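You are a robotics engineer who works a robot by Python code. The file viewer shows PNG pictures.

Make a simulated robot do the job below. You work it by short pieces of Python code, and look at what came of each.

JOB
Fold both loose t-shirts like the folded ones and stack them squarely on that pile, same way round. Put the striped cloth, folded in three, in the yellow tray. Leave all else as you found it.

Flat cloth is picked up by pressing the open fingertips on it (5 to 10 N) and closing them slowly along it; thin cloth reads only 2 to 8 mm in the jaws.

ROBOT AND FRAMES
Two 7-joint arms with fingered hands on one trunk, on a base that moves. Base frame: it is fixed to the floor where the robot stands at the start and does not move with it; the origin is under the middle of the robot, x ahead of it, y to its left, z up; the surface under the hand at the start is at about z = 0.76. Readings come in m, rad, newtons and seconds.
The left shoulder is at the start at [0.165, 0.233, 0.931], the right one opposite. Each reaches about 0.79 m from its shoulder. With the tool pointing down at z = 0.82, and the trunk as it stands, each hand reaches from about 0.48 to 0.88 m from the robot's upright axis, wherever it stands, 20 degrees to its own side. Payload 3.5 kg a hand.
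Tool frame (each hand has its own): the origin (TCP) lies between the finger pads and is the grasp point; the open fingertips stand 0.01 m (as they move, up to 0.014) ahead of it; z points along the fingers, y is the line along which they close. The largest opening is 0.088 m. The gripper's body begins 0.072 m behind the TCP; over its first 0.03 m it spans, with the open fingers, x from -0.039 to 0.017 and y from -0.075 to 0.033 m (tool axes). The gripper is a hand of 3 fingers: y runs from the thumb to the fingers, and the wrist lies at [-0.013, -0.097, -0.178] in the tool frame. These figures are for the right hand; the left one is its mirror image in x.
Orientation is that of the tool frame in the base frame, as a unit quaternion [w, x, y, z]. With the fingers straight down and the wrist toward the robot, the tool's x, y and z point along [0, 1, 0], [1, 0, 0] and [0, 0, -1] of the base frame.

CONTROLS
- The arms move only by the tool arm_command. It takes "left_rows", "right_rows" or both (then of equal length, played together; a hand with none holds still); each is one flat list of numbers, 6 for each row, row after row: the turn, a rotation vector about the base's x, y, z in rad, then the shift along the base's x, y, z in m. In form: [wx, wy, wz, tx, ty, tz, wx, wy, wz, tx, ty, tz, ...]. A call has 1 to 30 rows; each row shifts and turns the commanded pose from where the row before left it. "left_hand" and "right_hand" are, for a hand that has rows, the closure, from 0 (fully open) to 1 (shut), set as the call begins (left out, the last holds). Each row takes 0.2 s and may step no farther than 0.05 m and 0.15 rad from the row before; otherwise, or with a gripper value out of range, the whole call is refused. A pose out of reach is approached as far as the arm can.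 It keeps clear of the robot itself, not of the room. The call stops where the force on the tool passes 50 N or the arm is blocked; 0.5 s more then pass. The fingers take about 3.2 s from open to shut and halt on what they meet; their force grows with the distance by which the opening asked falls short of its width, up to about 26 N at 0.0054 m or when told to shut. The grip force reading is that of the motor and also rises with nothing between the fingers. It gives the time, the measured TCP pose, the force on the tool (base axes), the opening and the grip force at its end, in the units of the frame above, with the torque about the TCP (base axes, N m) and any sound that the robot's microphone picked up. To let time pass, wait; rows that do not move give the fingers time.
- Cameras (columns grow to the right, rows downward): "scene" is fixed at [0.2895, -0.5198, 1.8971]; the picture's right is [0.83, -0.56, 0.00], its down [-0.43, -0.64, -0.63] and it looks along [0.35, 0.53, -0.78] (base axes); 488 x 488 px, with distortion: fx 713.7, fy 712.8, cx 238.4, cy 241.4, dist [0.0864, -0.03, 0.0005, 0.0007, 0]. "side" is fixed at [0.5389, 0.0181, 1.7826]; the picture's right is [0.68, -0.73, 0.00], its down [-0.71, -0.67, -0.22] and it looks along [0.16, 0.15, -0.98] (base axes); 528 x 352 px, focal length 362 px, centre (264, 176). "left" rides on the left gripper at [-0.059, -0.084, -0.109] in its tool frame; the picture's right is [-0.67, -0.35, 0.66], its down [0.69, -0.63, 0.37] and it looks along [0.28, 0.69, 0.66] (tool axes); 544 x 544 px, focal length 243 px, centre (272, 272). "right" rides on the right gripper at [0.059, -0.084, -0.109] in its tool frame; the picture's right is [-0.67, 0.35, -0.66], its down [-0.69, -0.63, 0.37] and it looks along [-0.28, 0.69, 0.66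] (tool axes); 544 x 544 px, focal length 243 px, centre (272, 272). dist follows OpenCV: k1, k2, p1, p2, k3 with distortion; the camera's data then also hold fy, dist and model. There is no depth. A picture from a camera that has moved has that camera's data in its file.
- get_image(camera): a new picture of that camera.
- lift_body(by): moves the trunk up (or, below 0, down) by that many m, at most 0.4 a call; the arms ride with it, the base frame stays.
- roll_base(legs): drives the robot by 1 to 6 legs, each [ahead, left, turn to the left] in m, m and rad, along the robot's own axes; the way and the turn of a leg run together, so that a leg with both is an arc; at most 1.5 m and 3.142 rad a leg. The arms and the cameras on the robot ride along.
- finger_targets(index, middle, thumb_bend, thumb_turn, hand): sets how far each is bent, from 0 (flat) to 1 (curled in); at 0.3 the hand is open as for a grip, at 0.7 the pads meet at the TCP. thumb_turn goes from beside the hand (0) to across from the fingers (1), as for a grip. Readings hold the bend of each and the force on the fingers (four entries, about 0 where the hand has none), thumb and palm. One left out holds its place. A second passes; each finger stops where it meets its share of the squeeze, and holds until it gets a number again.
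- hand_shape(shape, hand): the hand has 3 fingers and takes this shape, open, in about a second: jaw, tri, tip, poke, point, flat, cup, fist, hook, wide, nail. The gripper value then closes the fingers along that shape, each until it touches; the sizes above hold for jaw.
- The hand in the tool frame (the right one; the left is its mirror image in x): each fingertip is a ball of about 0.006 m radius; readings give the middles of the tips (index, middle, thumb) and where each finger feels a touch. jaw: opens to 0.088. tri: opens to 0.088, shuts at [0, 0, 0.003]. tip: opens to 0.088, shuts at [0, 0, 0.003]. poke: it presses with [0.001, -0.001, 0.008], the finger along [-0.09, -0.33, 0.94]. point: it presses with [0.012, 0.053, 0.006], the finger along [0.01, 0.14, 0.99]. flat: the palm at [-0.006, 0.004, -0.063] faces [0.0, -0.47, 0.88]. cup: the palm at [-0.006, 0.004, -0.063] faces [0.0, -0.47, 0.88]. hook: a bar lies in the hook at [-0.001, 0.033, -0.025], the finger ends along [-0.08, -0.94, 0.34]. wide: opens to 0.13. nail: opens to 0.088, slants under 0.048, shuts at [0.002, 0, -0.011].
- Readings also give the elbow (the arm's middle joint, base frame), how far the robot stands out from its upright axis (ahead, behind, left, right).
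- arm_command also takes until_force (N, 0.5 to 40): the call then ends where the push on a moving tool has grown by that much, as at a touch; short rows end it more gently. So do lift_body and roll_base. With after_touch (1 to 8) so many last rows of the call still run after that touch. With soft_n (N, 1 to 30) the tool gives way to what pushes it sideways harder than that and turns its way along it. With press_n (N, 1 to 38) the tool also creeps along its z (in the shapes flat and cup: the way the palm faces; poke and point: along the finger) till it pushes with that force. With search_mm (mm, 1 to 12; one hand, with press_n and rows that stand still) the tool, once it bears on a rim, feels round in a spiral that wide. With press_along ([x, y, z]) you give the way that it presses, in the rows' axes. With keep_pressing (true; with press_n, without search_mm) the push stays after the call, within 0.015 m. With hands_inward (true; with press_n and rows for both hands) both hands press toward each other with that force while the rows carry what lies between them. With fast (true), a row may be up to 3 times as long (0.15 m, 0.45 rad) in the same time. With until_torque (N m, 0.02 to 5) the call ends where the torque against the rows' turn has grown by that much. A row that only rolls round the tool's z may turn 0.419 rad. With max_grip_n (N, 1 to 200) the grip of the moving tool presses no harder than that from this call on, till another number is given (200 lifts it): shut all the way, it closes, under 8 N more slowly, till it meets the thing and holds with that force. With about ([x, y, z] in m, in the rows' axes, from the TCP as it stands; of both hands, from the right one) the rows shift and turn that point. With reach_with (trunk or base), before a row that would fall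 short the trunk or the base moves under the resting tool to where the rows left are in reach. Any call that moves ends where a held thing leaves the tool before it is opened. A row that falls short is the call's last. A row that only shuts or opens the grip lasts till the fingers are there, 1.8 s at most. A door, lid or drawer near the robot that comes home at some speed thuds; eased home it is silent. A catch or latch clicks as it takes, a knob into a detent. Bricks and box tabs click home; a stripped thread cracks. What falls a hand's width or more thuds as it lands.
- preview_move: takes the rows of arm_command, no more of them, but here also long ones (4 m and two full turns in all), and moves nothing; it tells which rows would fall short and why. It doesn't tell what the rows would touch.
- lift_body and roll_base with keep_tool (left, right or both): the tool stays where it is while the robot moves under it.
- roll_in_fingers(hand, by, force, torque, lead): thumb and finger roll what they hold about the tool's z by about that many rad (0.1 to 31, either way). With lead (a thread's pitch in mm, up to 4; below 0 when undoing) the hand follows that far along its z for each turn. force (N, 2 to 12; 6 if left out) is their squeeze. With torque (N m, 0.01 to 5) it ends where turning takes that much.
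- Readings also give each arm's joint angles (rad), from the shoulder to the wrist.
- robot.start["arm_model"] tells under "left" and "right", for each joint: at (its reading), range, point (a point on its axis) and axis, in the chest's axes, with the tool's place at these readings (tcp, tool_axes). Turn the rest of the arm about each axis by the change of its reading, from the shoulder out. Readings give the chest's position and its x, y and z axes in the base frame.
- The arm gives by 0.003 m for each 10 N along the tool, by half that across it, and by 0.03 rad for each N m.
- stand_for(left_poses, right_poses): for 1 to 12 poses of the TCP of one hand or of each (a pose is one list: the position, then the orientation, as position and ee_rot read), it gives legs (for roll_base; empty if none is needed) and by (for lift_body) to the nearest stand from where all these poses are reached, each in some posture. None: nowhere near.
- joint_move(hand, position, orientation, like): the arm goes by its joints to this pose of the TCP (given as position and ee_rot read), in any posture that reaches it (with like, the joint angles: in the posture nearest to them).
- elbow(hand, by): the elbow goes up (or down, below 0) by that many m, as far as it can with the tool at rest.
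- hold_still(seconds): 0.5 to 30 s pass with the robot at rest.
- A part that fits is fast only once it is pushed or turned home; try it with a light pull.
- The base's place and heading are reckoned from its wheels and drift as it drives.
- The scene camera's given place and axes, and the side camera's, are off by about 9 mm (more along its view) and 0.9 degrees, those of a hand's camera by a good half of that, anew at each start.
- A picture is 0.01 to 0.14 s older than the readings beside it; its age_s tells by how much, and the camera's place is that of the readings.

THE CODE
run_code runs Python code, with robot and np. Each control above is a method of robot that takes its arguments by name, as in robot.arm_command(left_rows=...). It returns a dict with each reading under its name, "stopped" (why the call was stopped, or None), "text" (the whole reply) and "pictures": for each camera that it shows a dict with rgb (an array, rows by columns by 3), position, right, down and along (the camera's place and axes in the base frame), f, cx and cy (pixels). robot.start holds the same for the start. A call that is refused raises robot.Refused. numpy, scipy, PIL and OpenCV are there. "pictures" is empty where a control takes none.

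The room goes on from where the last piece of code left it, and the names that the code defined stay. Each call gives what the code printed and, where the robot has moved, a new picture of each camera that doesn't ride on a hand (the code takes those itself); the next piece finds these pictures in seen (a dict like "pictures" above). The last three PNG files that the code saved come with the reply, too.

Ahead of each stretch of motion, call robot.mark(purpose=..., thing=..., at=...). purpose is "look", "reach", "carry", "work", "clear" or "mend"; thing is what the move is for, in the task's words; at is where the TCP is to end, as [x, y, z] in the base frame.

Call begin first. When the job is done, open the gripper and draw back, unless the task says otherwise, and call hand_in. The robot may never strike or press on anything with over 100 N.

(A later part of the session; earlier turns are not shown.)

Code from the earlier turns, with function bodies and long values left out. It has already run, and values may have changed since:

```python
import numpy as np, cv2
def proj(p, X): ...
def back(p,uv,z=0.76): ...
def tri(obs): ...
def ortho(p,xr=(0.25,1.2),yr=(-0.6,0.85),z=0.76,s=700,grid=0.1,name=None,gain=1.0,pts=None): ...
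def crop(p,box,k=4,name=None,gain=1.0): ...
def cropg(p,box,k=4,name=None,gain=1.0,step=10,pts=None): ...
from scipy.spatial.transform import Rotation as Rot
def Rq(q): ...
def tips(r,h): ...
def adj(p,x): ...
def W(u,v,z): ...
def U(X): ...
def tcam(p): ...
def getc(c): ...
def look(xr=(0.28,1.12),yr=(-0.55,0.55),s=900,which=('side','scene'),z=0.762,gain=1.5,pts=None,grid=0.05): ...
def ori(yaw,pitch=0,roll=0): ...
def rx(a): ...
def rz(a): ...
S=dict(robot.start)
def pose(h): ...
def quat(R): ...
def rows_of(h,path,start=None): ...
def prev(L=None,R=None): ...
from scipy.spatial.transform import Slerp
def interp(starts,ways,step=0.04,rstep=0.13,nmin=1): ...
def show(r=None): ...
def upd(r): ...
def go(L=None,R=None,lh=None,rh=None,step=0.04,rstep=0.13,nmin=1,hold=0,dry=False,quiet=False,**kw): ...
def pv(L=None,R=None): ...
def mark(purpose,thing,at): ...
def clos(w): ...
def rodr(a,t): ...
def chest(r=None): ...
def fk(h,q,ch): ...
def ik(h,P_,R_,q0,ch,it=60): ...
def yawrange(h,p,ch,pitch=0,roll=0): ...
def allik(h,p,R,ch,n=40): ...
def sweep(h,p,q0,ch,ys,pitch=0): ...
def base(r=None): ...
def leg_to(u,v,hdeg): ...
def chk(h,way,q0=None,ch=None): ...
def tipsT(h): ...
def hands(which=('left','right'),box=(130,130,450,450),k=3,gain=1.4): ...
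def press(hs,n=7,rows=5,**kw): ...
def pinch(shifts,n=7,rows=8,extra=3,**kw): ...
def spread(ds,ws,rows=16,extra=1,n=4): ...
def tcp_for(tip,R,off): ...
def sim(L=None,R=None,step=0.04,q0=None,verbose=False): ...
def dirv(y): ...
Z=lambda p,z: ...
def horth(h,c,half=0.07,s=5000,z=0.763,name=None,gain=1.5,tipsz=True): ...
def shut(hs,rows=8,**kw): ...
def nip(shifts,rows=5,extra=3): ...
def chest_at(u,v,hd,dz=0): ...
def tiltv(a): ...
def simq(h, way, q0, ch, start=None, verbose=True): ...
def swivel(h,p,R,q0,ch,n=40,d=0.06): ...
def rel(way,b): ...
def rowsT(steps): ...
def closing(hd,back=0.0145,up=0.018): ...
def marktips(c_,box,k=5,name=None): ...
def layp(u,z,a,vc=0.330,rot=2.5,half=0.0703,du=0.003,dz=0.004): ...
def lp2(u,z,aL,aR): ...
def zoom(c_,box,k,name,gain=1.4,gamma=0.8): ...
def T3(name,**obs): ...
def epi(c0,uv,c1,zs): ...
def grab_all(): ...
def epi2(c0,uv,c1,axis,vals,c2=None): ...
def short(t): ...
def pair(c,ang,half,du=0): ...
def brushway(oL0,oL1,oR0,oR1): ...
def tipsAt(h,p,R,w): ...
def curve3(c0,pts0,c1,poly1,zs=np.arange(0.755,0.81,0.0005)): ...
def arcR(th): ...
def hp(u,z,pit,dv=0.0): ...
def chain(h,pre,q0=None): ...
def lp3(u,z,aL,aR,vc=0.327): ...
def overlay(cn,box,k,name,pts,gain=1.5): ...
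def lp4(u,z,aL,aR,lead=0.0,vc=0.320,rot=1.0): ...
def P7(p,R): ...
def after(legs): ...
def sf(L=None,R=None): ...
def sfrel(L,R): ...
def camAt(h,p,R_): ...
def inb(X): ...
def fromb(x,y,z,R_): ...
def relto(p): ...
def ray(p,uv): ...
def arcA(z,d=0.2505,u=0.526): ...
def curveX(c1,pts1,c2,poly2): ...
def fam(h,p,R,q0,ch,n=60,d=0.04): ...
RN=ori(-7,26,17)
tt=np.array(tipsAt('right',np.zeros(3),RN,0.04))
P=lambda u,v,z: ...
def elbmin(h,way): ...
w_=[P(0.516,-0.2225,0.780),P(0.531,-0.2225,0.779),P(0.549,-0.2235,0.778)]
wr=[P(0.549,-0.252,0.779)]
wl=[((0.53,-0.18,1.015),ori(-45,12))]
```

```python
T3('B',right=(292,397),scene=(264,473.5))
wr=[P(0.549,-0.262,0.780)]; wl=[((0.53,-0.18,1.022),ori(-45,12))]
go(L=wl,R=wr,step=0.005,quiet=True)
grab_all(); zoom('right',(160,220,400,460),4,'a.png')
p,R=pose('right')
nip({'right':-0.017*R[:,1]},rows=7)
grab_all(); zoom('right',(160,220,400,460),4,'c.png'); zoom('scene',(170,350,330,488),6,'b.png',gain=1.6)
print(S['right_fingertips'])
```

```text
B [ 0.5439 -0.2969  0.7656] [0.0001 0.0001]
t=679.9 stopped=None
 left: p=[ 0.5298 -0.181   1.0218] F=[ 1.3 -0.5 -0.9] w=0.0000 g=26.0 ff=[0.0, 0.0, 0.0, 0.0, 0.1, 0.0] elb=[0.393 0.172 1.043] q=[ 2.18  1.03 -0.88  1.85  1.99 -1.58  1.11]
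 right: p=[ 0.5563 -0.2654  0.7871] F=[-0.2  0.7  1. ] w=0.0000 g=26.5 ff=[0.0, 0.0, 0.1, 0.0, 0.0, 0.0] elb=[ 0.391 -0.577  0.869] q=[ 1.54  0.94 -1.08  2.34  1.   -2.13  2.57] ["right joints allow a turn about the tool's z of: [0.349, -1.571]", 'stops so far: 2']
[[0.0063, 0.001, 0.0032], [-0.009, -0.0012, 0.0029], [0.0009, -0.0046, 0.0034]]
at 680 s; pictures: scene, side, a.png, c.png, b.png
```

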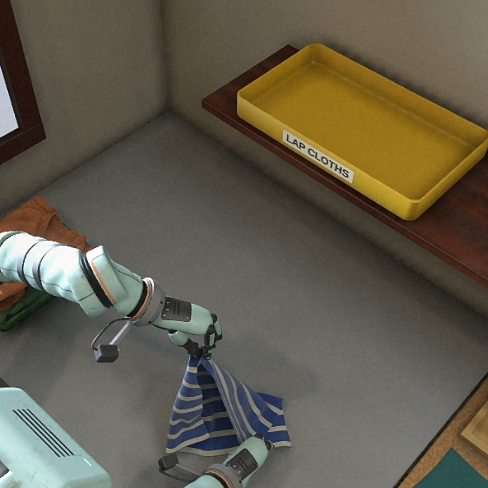

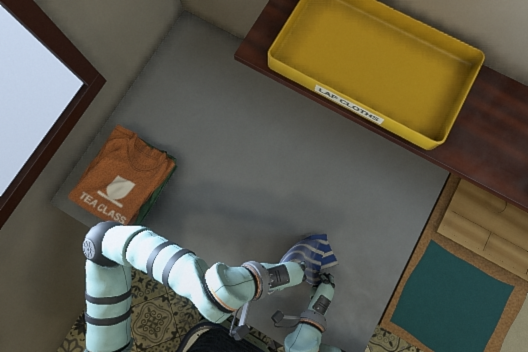

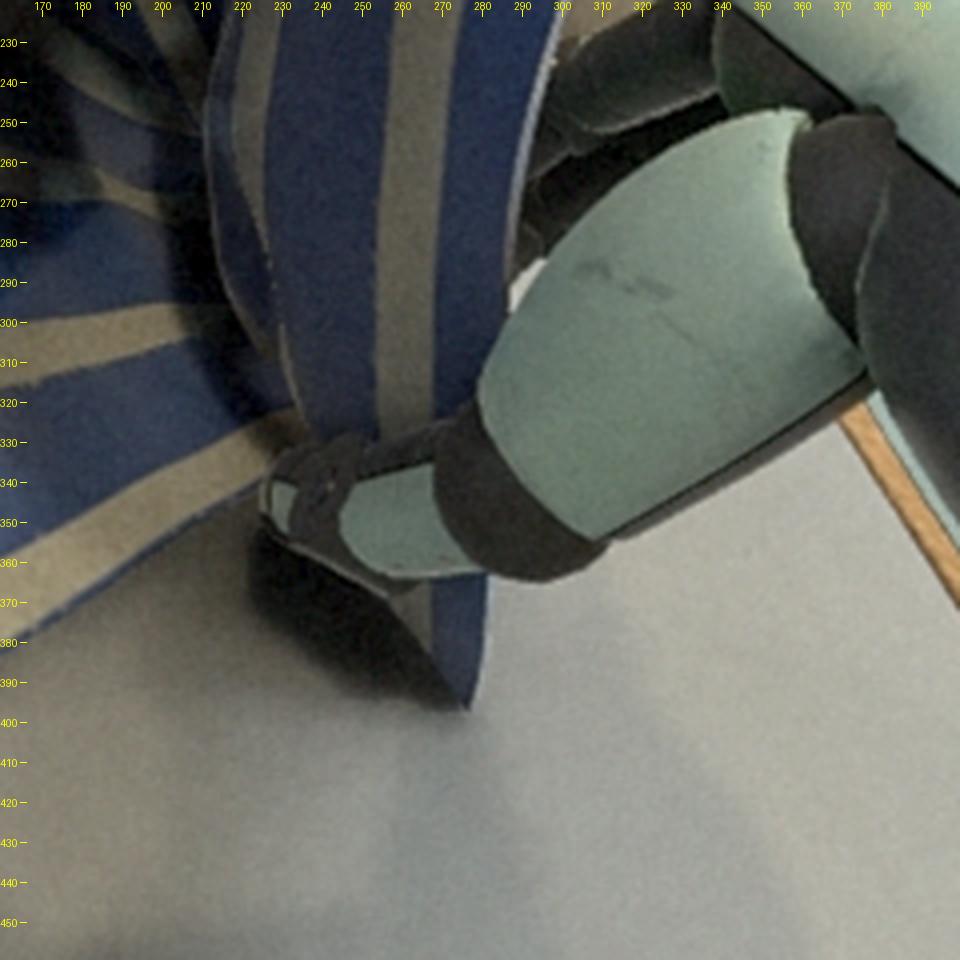

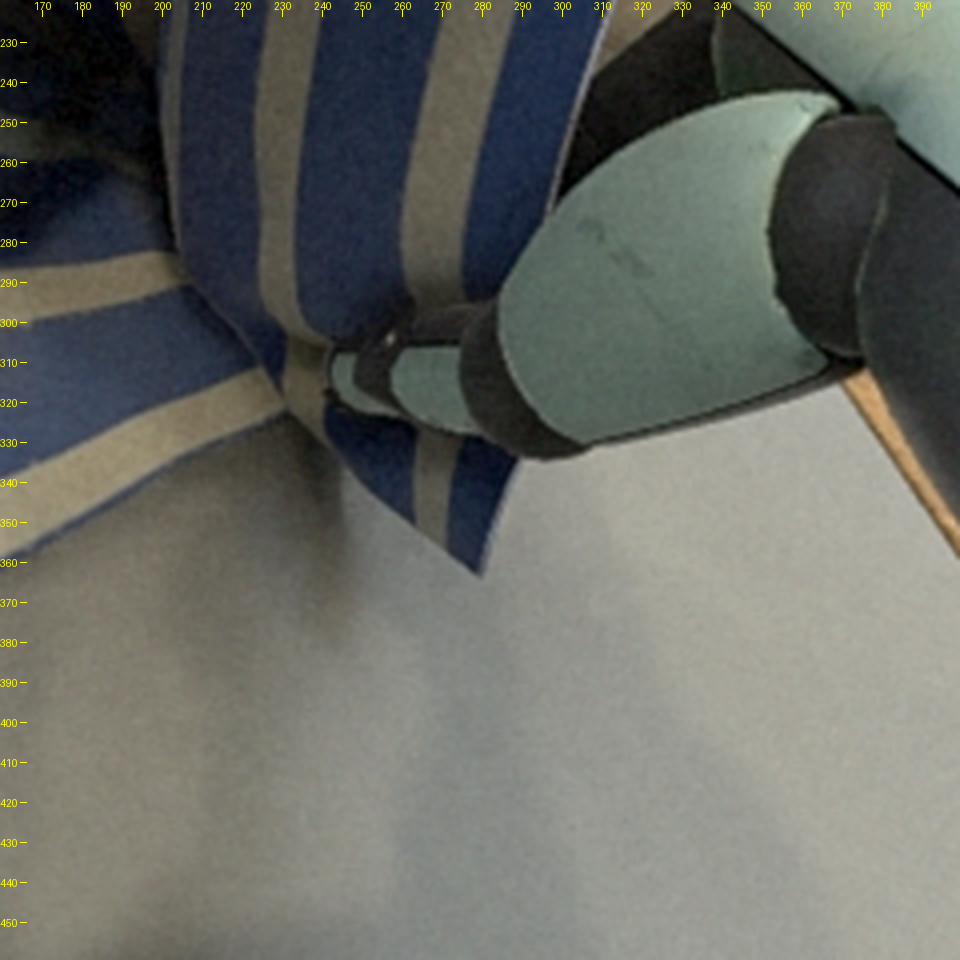

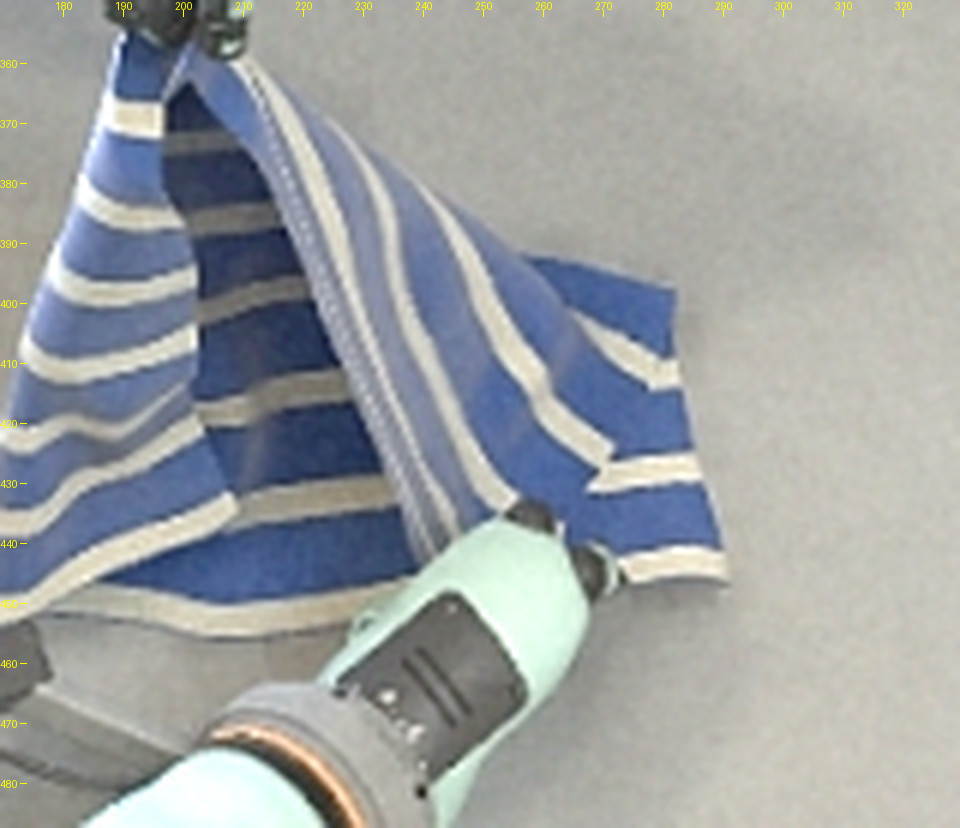

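```python
upd(robot.arm_command(right_rows=[0.0]*12,max_grip_n=14)); show()
print(S['right_fingertips'],S['left_fingertips'])
grab_all(); zoom('right',(160,220,400,460),4,'c.png')
```

```text
t=682.0 stopped=None
 left: p=[ 0.5298 -0.181   1.0218] F=[ 1.3 -0.5 -0.8] w=0.0000 g=26.1 ff=[0.1, 0.1, 0.0, 0.1, 0.0, 0.0] elb=[0.393 0.172 1.043] q=[ 2.18  1.03 -0.88  1.85  1.99 -1.58  1.11]
 right: p=[ 0.5564 -0.2654  0.787 ] F=[-0.1  0.5  1. ] w=0.0000 g=15.4 ff=[0.0, 0.0, 0.1, 0.0, 0.1, 0.0] elb=[ 0.391 -0.577  0.869] q=[ 1.54  0.94 -1.08  2.34  1.   -2.13  2.57] ["right joints allow a turn about the tool's z of: [0.349, -1.571]", 'stops so far: 2']
[[0.0056, 0.0021, 0.0029], [-0.0101, -0.0011, 0.0025], [0.0009, -0.0046, 0.0034]] [[-0.0053, 0.0023, 0.0039], [0.0098, 0.0002, 0.0031], [0.0007, -0.0081, 0.0031]]
at 682 s; pictures: scene, side, c.png
```

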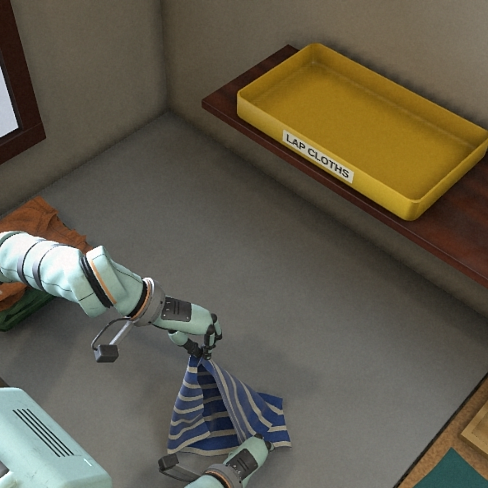

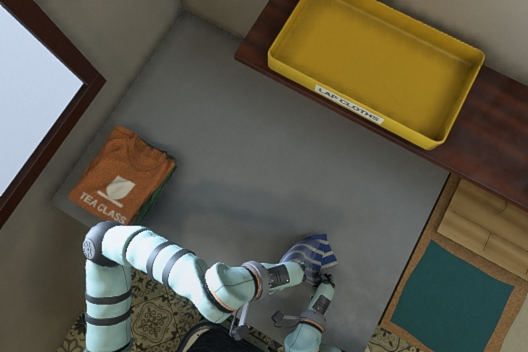

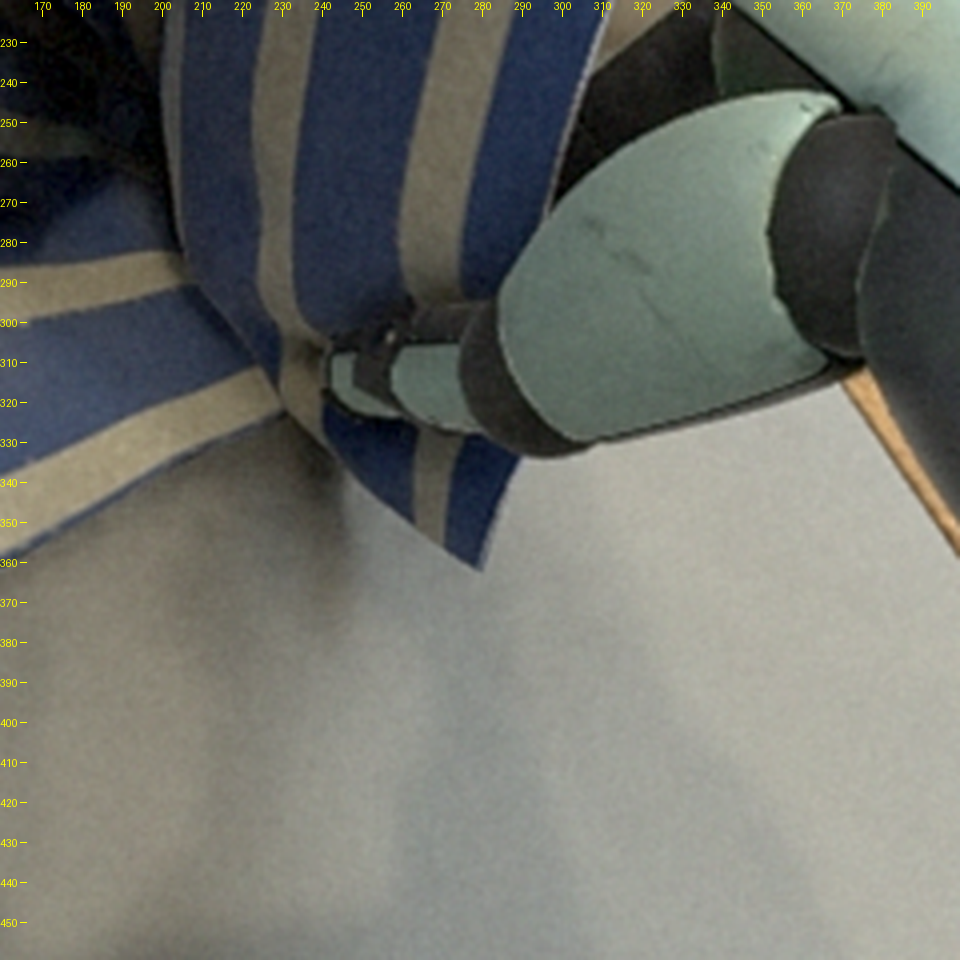

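```python
wl=[((0.55,-0.15,1.04),ori(-42,12)),((0.60,-0.10,1.06),ori(-36,14)),((0.67,-0.065,1.07),ori(-30,17))]
wr=[((0.57,-0.285,0.847),ori(0,22,15)),((0.61,-0.305,0.945),ori(10,18,10)),((0.67,-0.305,1.07),ori(18,17,0))]
sim(wl,wr); print(elbmin('right',wr),elbmin('left',wl))
def safe(L,R,zmin=0.86):
    ok='every row' in prev(L,R)
    for h,w in (('left',L),('right',R)):
        if w: 
            z=elbmin(h,w); ok=ok and z>=zmin
            print(h,'elbow min %.3f'%z,end='; ')
    print('OK' if ok else 'NOT SAFE'); return ok
if safe(wl,wr):
    mark('work','striped cloth',(0.67,-0.305,1.07))
    go(L=wl,R=wr,step=0.025)
    grab_all(); zoom('scene',(150,200,400,460),4,'a.png',gain=1.6); zoom('left',(0,0,544,544),2,'b.png'); zoom('right',(0,0,544,544),2,'c.png')
```

```text
left: maxerr 0.000 elbow zmin 1.037 v[0.18,0.19] end [0.39 0.18 1.04] wrist zmin 1.18 zmax 1.21 umax 0.55 vmax 0.02 qend [ 2.15  1.06 -0.83  1.36  1.89 -1.57  0.79] q4[1.36,1.81]
 right: maxerr 0.000 elbow zmin 0.898 v[-0.62,-0.54] end [ 0.4  -0.54  1.04] wrist zmin 0.93 zmax 1.21 umax 0.54 vmax -0.31 qend [ 2.16  0.98 -0.81  1.41  1.73 -1.73  1.1 ] q4[1.41,2.33]
9 rows: every row is in reach
0.8781551450280478 1.0369209975486875
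left elbow min 1.037; right elbow min 0.878; OK
t=685.3 stopped=None
 left: p=[ 0.6704 -0.0645  1.0699] F=[-0.7 -3.1  1. ] w=0.0000 g=25.9 ff=[0.1, 0.0, 0.0, 0.1, 0.1, 0.0] elb=[0.388 0.182 1.04 ] q=[ 2.16  1.07 -0.84  1.38  1.9  -1.59  0.8 ]
 right: p=[ 0.6697 -0.3037  1.07  ] F=[-1.   3.1 -0.1] w=0.0000 g=14.0 ff=[0.0, 0.1, 0.0, 0.0, 0.1, 0.1] elb=[ 0.398 -0.542  1.037] q=[ 2.16  0.98 -0.79  1.42  1.74 -1.77  1.13] ["left joints allow a turn about the tool's z of: [1.047, -2.094]", "right joints allow a turn about the tool's z of: [1.745, -1.396]", 'stops so far: 2']
at 685 s; pictures: scene, side, a.png, b.png, c.png
```

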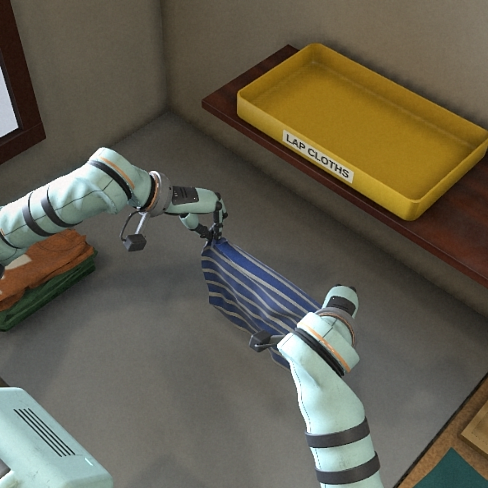

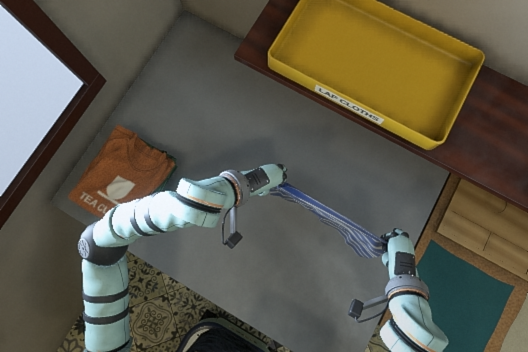

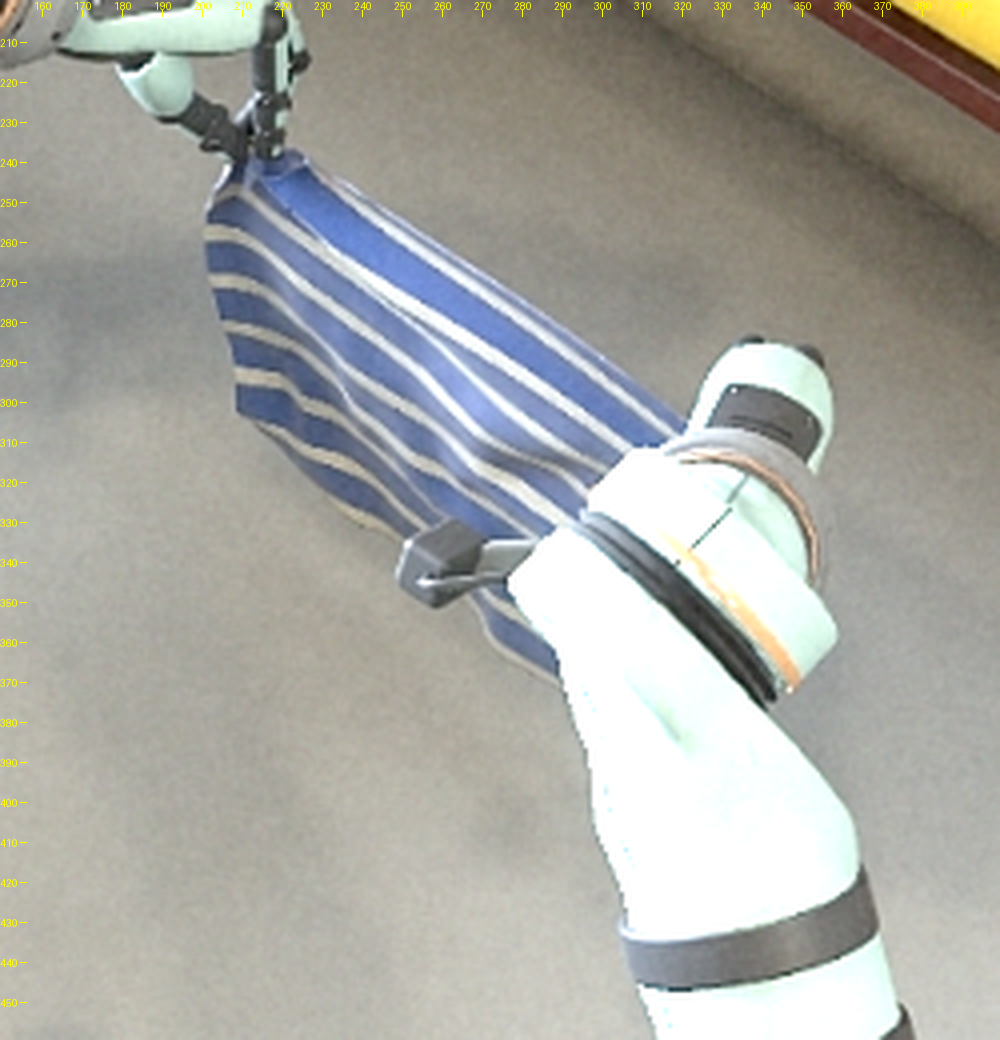

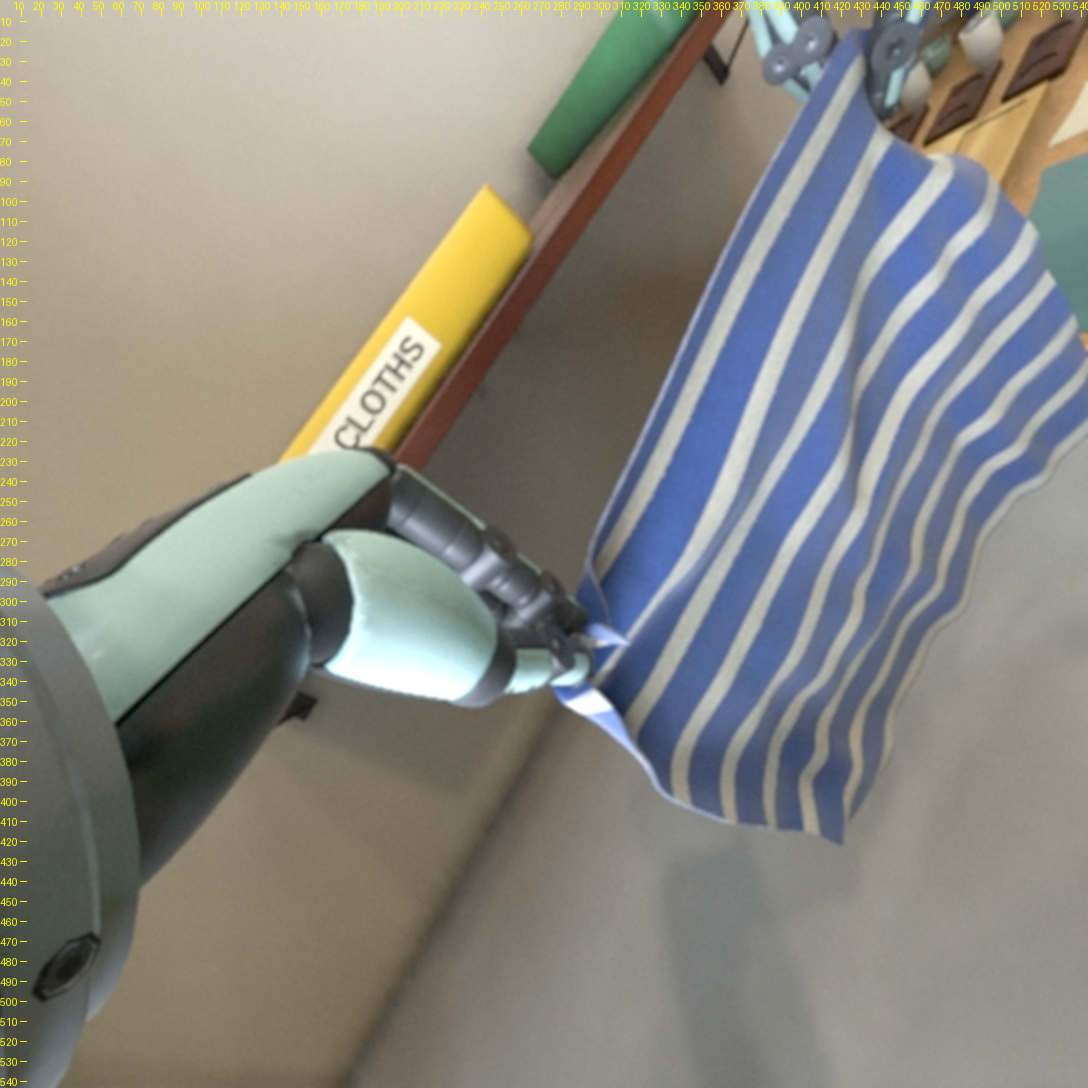

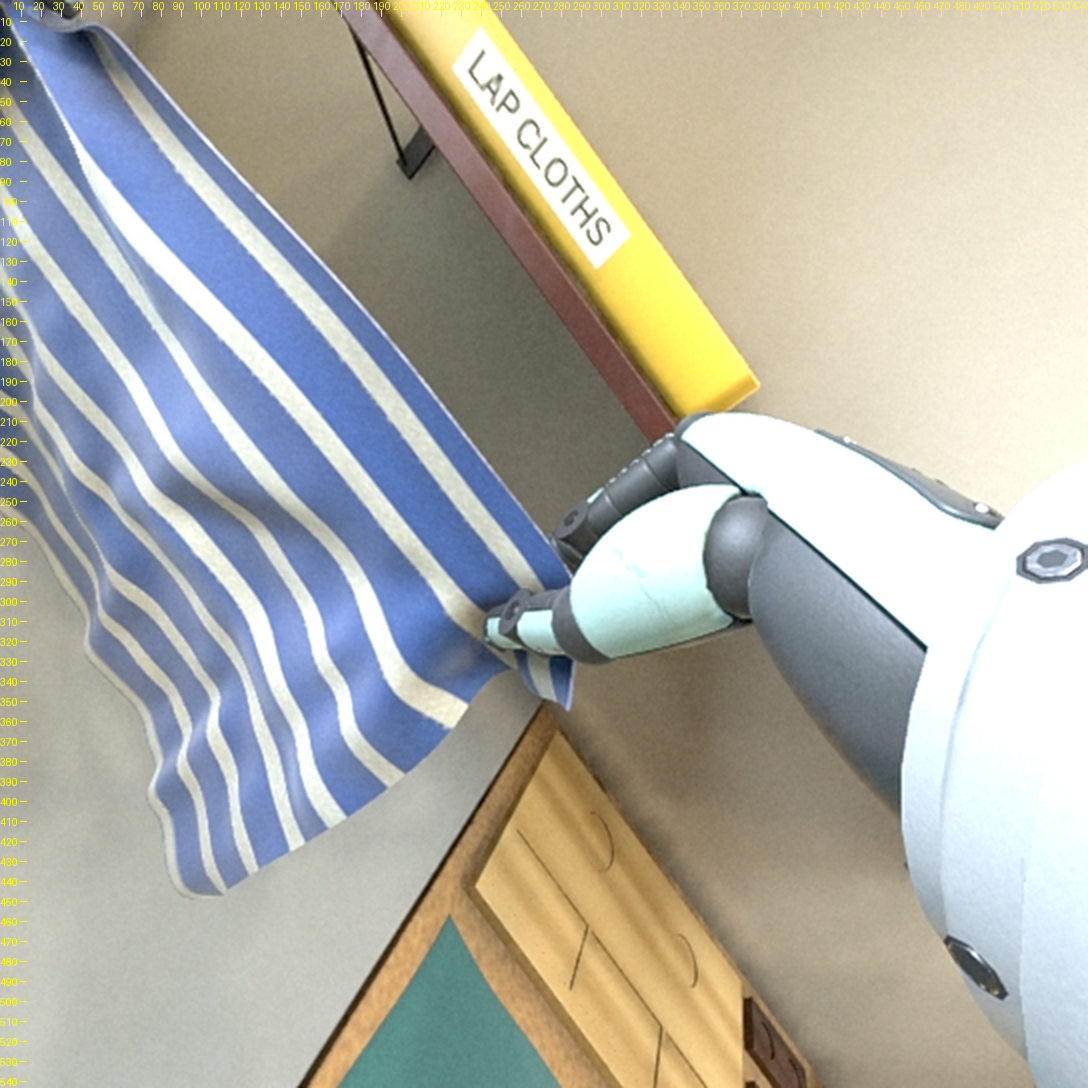

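```python
T3('D',left=(421,421),scene=(209,303))
def both(u,z,pit,span=0.234,vc=-0.185,du=0.0,dz=0.0,yl=-28,yr=18):
    return ((u+du/2,vc+span/2,z+dz/2),ori(yl,pit)),((u-du/2,vc-span/2,z-dz/2),ori(yr,pit))
W_=[both(0.745,1.06,22,dz=0.015),both(0.735,1.02,20,dz=0.015),both(0.69,0.975,18,dz=0.015),both(0.62,0.915,15,dz=0.012),both(0.545,0.865,12,dz=0.01,du=-0.008)]
wl=[w[0] for w in W_]; wr=[w[1] for w in W_]
sim(wl,wr); ok=safe(wl,wr,0.88)
```

```text
D [ 0.6661 -0.0562  0.8852] [0.004 0.004]
 left: maxerr 0.000 elbow zmin 0.970 v[0.14,0.27] end [0.34 0.27 0.97] wrist zmin 1.02 zmax 1.21 umax 0.61 vmax 0.02 qend [ 1.73  1.37 -0.89  2.25  1.57 -1.38  1.31] q4[1.05,2.25]
 right: maxerr 0.000 elbow zmin 0.947 v[-0.63,-0.51] end [ 0.36 -0.63  0.95] wrist zmin 1.01 zmax 1.21 umax 0.60 vmax -0.35 qend [ 1.71  1.21 -0.85  2.24  1.51 -1.67  1.61] q4[1.15,2.24]
13 rows: every row is in reach
left elbow min 0.970; right elbow min 0.948; OK
at 688 s; pictures: scene, side
```

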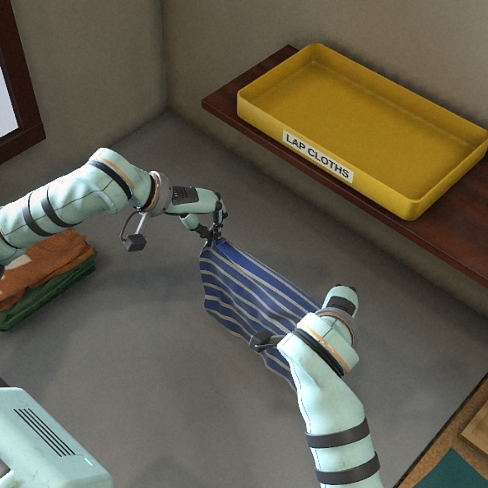

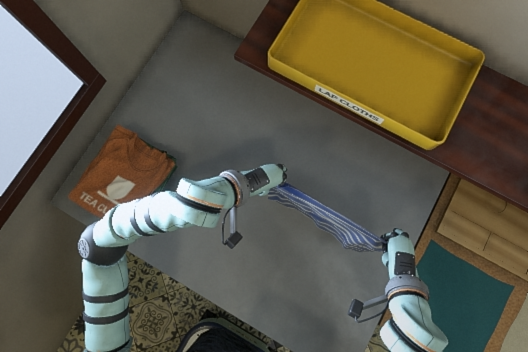

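```python
grab_all(); zoom('left',(280,200,544,460),4,'b.png',gain=1.6); zoom('right',(0,0,300,470),2,'c.png',gain=1.5); zoom('side',(250,160,400,280),7,'a.png',gain=1.7)
```

```text
at 689 s; pictures: b.png, c.png, a.png
```

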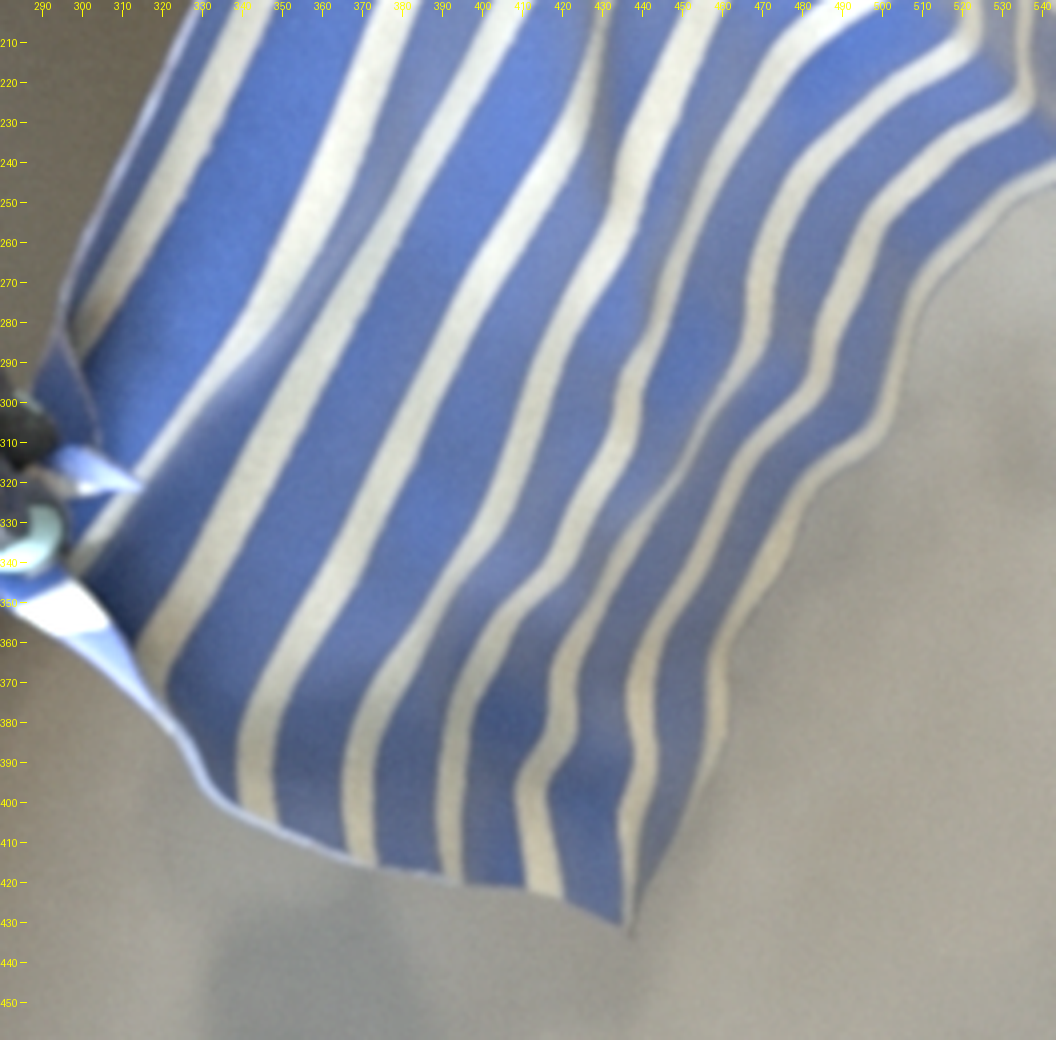

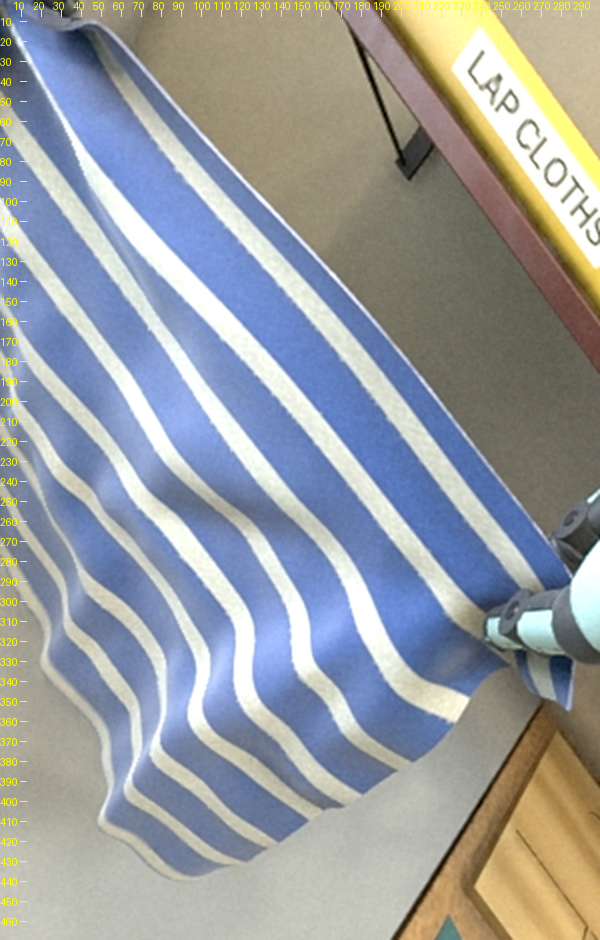

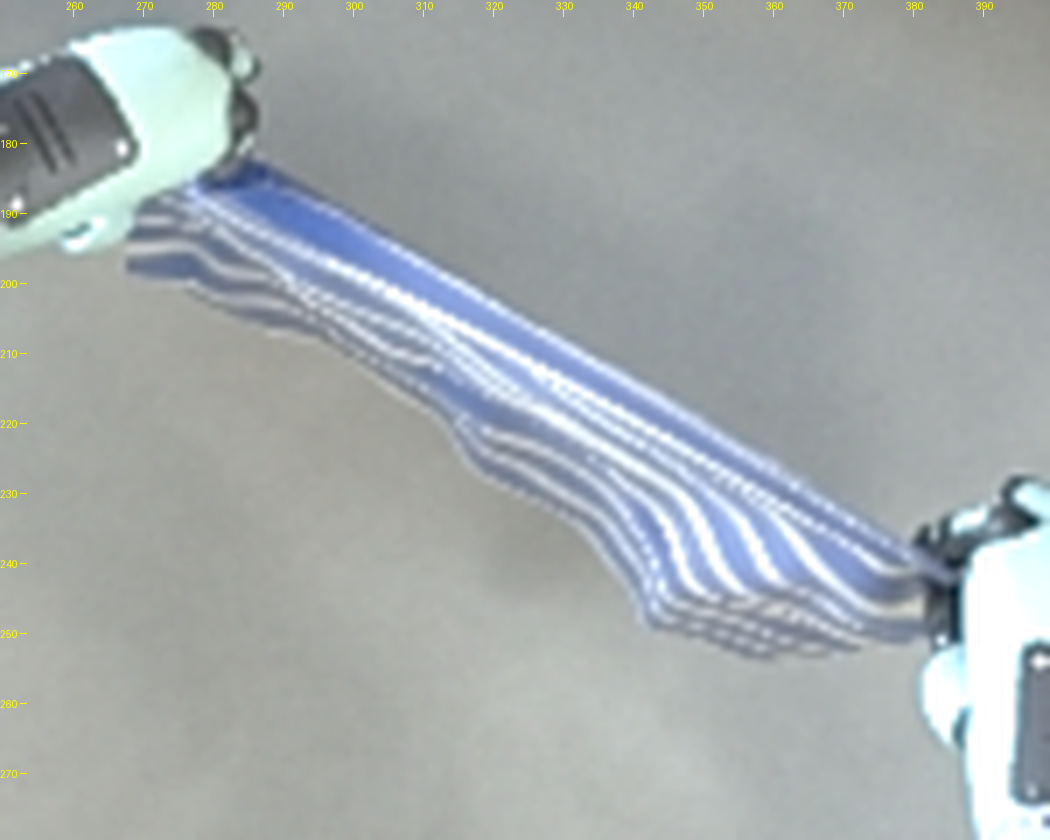

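```python
mark('work','striped cloth',wr[-1][0])
go(L=wl,R=wr,step=0.022)
grab_all(); look((0.45,0.85),(-0.40,0.05),s=2000); hands(box=(0,0,544,544),k=1.5) if False else zoom('left',(200,0,544,460),2,'b.png',gain=1.6)
```

```text
t=693.6 stopped=None
 left: p=[ 0.5408 -0.0679  0.8702] F=[ 0.7 -1.2  0.6] w=0.0000 g=25.7 ff=[0.0, 0.0, 0.0, 0.1, 0.0, 0.0] elb=[0.334 0.272 0.971] q=[ 1.72  1.37 -0.87  2.26  1.57 -1.4   1.33]
 right: p=[ 0.5494 -0.3027  0.8592] F=[-1.   0.4  0.1] w=0.0000 g=13.6 ff=[0.0, 0.0, 0.1, 0.0, 0.0, 0.1] elb=[ 0.359 -0.629  0.953] q=[ 1.71  1.23 -0.87  2.26  1.51 -1.65  1.62] ["left joints allow a turn about the tool's z of: [1.92, -1.222]", "right joints allow a turn about the tool's z of: [0.873, -2.094]", 'stops so far: 2']
at 694 s; pictures: scene, side, o_side.png, o_scene.png, b.png
```

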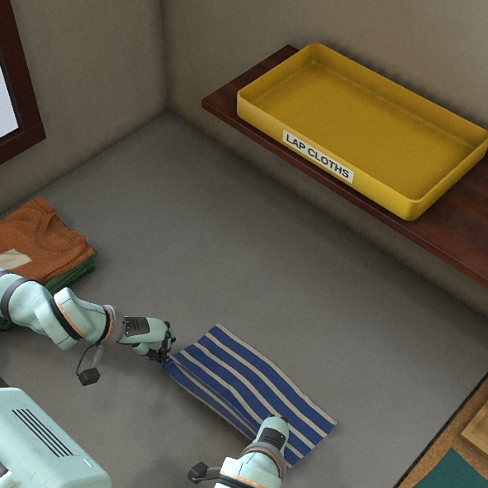

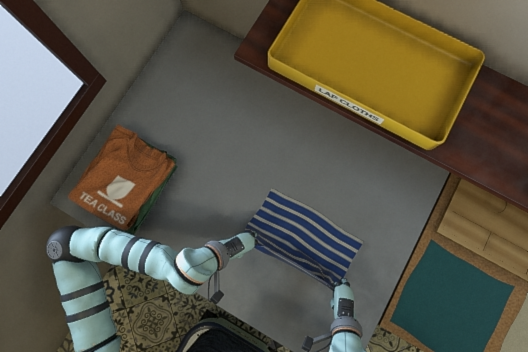

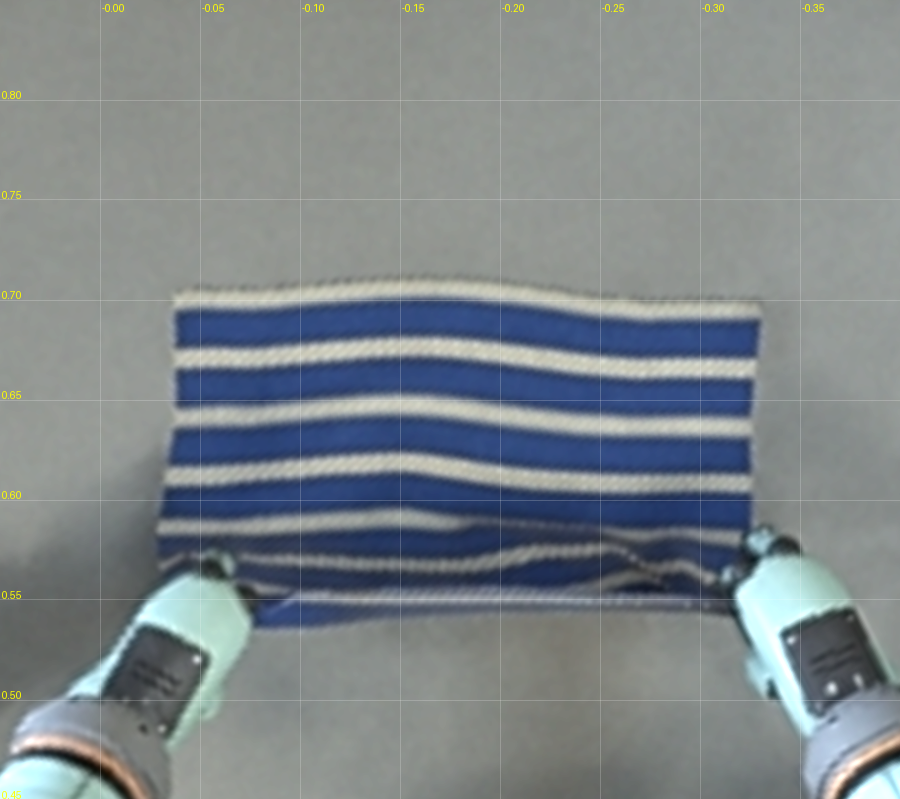

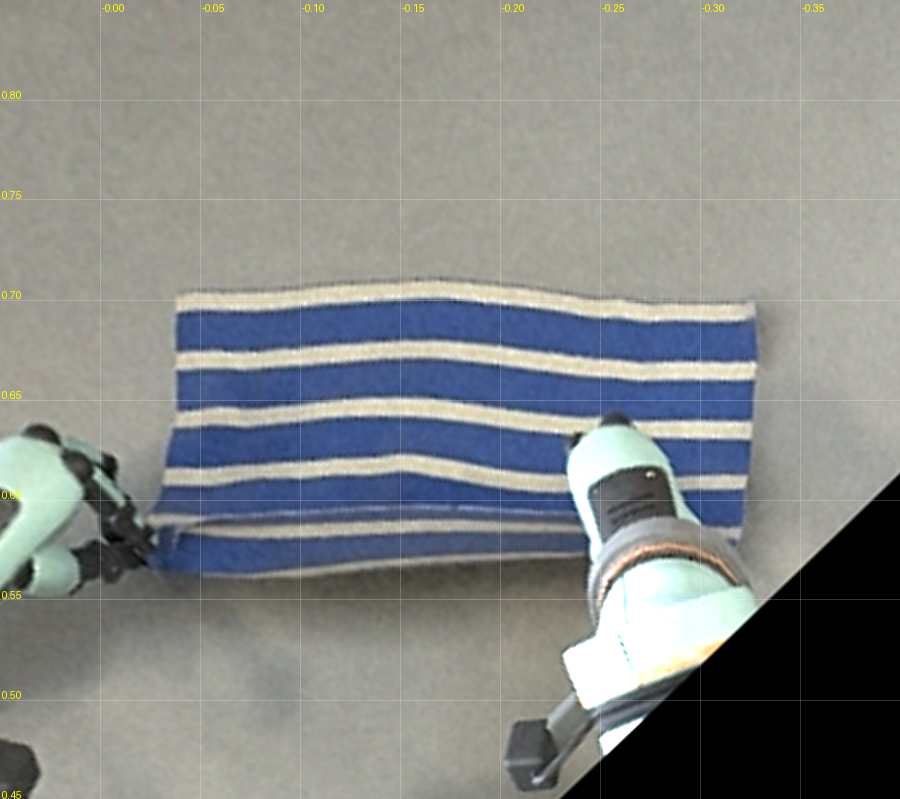

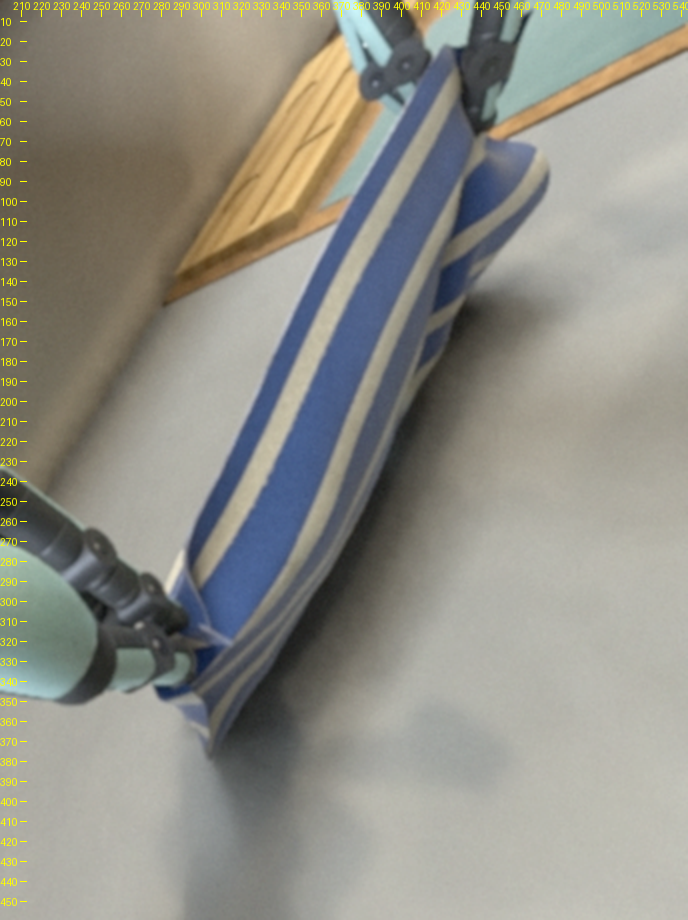

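```python
wl=[((0.530,-0.067,0.833),ori(-26,3)),((0.551,-0.067,0.820),ori(-24,-7)),((0.574,-0.067,0.798),ori(-22,-16))]
wr=[((0.531,-0.303,0.816),ori(17,3)),((0.544,-0.303,0.805),ori(16,-7)),((0.557,-0.303,0.792),ori(15,-16))]
sim(wl,wr)
if safe(wl,wr,0.90):
    mark('work','striped cloth',wr[-1][0])
    go(L=wl,R=wr,step=0.012,rstep=0.08)
    grab_all(); look((0.47,0.75),(-0.38,0.02),s=2500,which=('side',)); zoom('left',(200,30,500,430),2.5,'b.png',gain=1.6); zoom('right',(40,30,340,430),2.5,'c.png',gain=1.6)
```

```text
left: maxerr 0.000 elbow zmin 0.959 v[0.21,0.27] end [0.39 0.21 0.96] wrist zmin 1.00 zmax 1.01 umax 0.54 vmax -0.00 qend [ 1.84  1.09 -1.11  1.8   1.93 -1.71  1.28] q4[1.80,2.25]
 right: maxerr 0.000 elbow zmin 0.942 v[-0.63,-0.58] end [ 0.4  -0.58  0.94] wrist zmin 0.99 zmax 1.00 umax 0.52 vmax -0.33 qend [ 1.8   1.05 -1.05  1.87  1.91 -1.82  1.53] q4[1.87,2.26]
6 rows: every row is in reach
left elbow min 0.959; right elbow min 0.942; OK
t=696.1 stopped=None
 left: p=[ 0.5733 -0.0671  0.7987] F=[ 0.8 -1.8  1.4] w=0.0000 g=26.2 ff=[0.0, 0.1, 0.1, 0.1, 0.0, 0.1] elb=[0.39  0.208 0.963] q=[ 1.86  1.1  -1.11  1.82  1.95 -1.72  1.3 ]
 right: p=[ 0.5564 -0.3028  0.7924] F=[-1.   1.9  0.6] w=0.0000 g=14.4 ff=[0.0, 0.0, 0.0, 0.0, 0.0, 0.0] elb=[ 0.393 -0.585  0.949] q=[ 1.81  1.06 -1.05  1.9   1.92 -1.83  1.55] ["left joints allow a turn about the tool's z of: [1.571, -1.745]", "right joints allow a turn about the tool's z of: [1.571, -1.745]", 'stops so far: 2']
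Traceback (most recent call last):
  File "code303", line 7, in <module>
    grab_all(); look((0.47,0.75),(-0.38,0.02),s=2500,which=('side',)); zoom('left',(200,30,500,430),2.5,'b.png',gain=1.6); zoom('right',(40,30,340,430),2.5,'c.png',gain=1.6)
                                                                       ~~~~^^^^^^^^^^^^^^^^^^^^^^^^^^^^^^^^^^^^^^^^^^^^^^
  File "code106", line 4, in zoom
    im=Image.fromarray((a*255).astype(np.uint8)).crop(box); im=im.resize((im.width*k,im.height*k),Image.LANCZOS); d=ImageDraw.Draw(im)
                                                               ~~~~~~~~~^^^^^^^^^^^^^^^^^^^^^^^^^^^^^^^^^^^^^^^^
TypeError: 'float' object cannot be interpreted as an integer
at 696 s; pictures: scene, side, o_side.png
```

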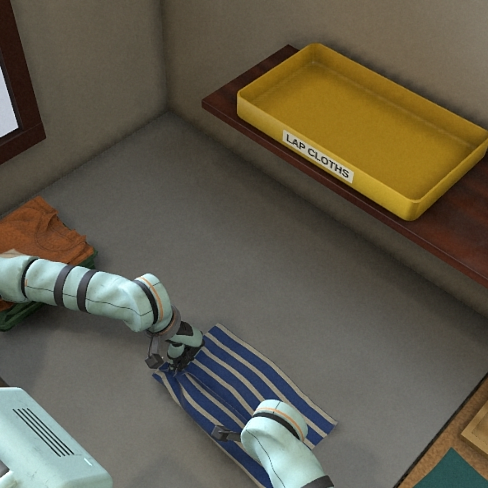

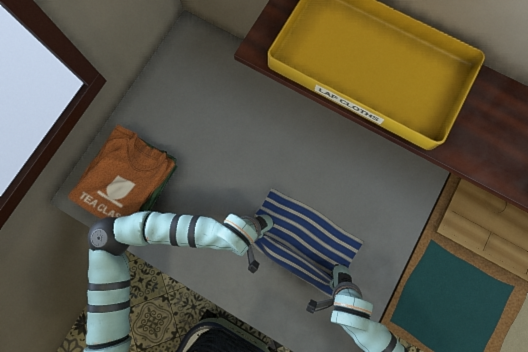

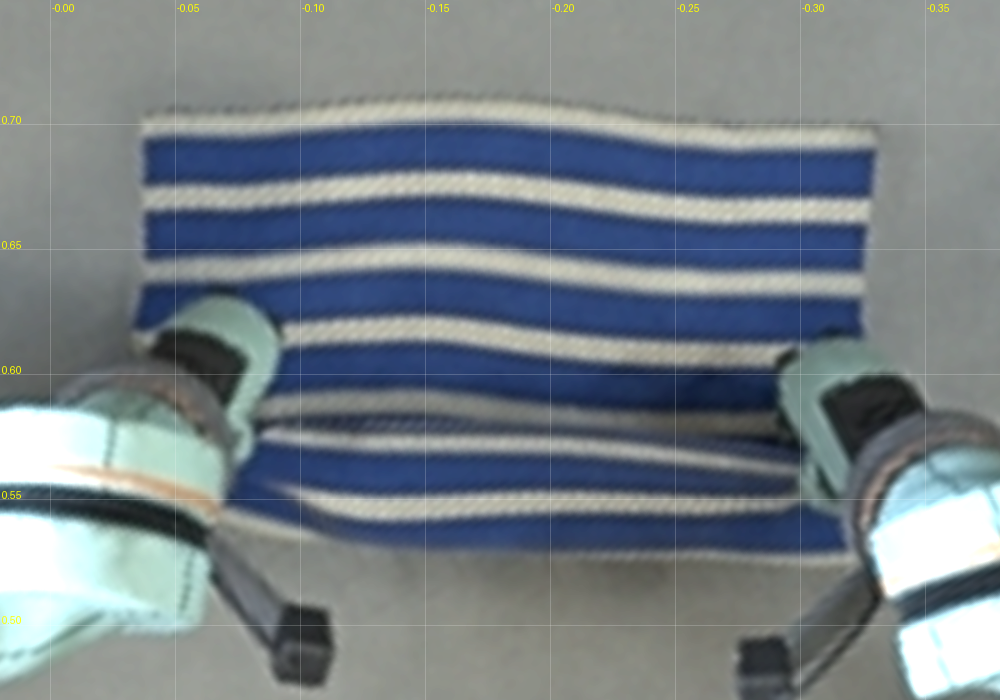

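```python
zoom('left',(200,150,450,430),4,'b.png',gain=1.6); zoom('right',(90,150,340,430),4,'c.png',gain=1.6); zoom('scene',(140,310,350,488),5,'a.png',gain=1.6)
```

```text
at 696 s; pictures: b.png, c.png, a.png
```

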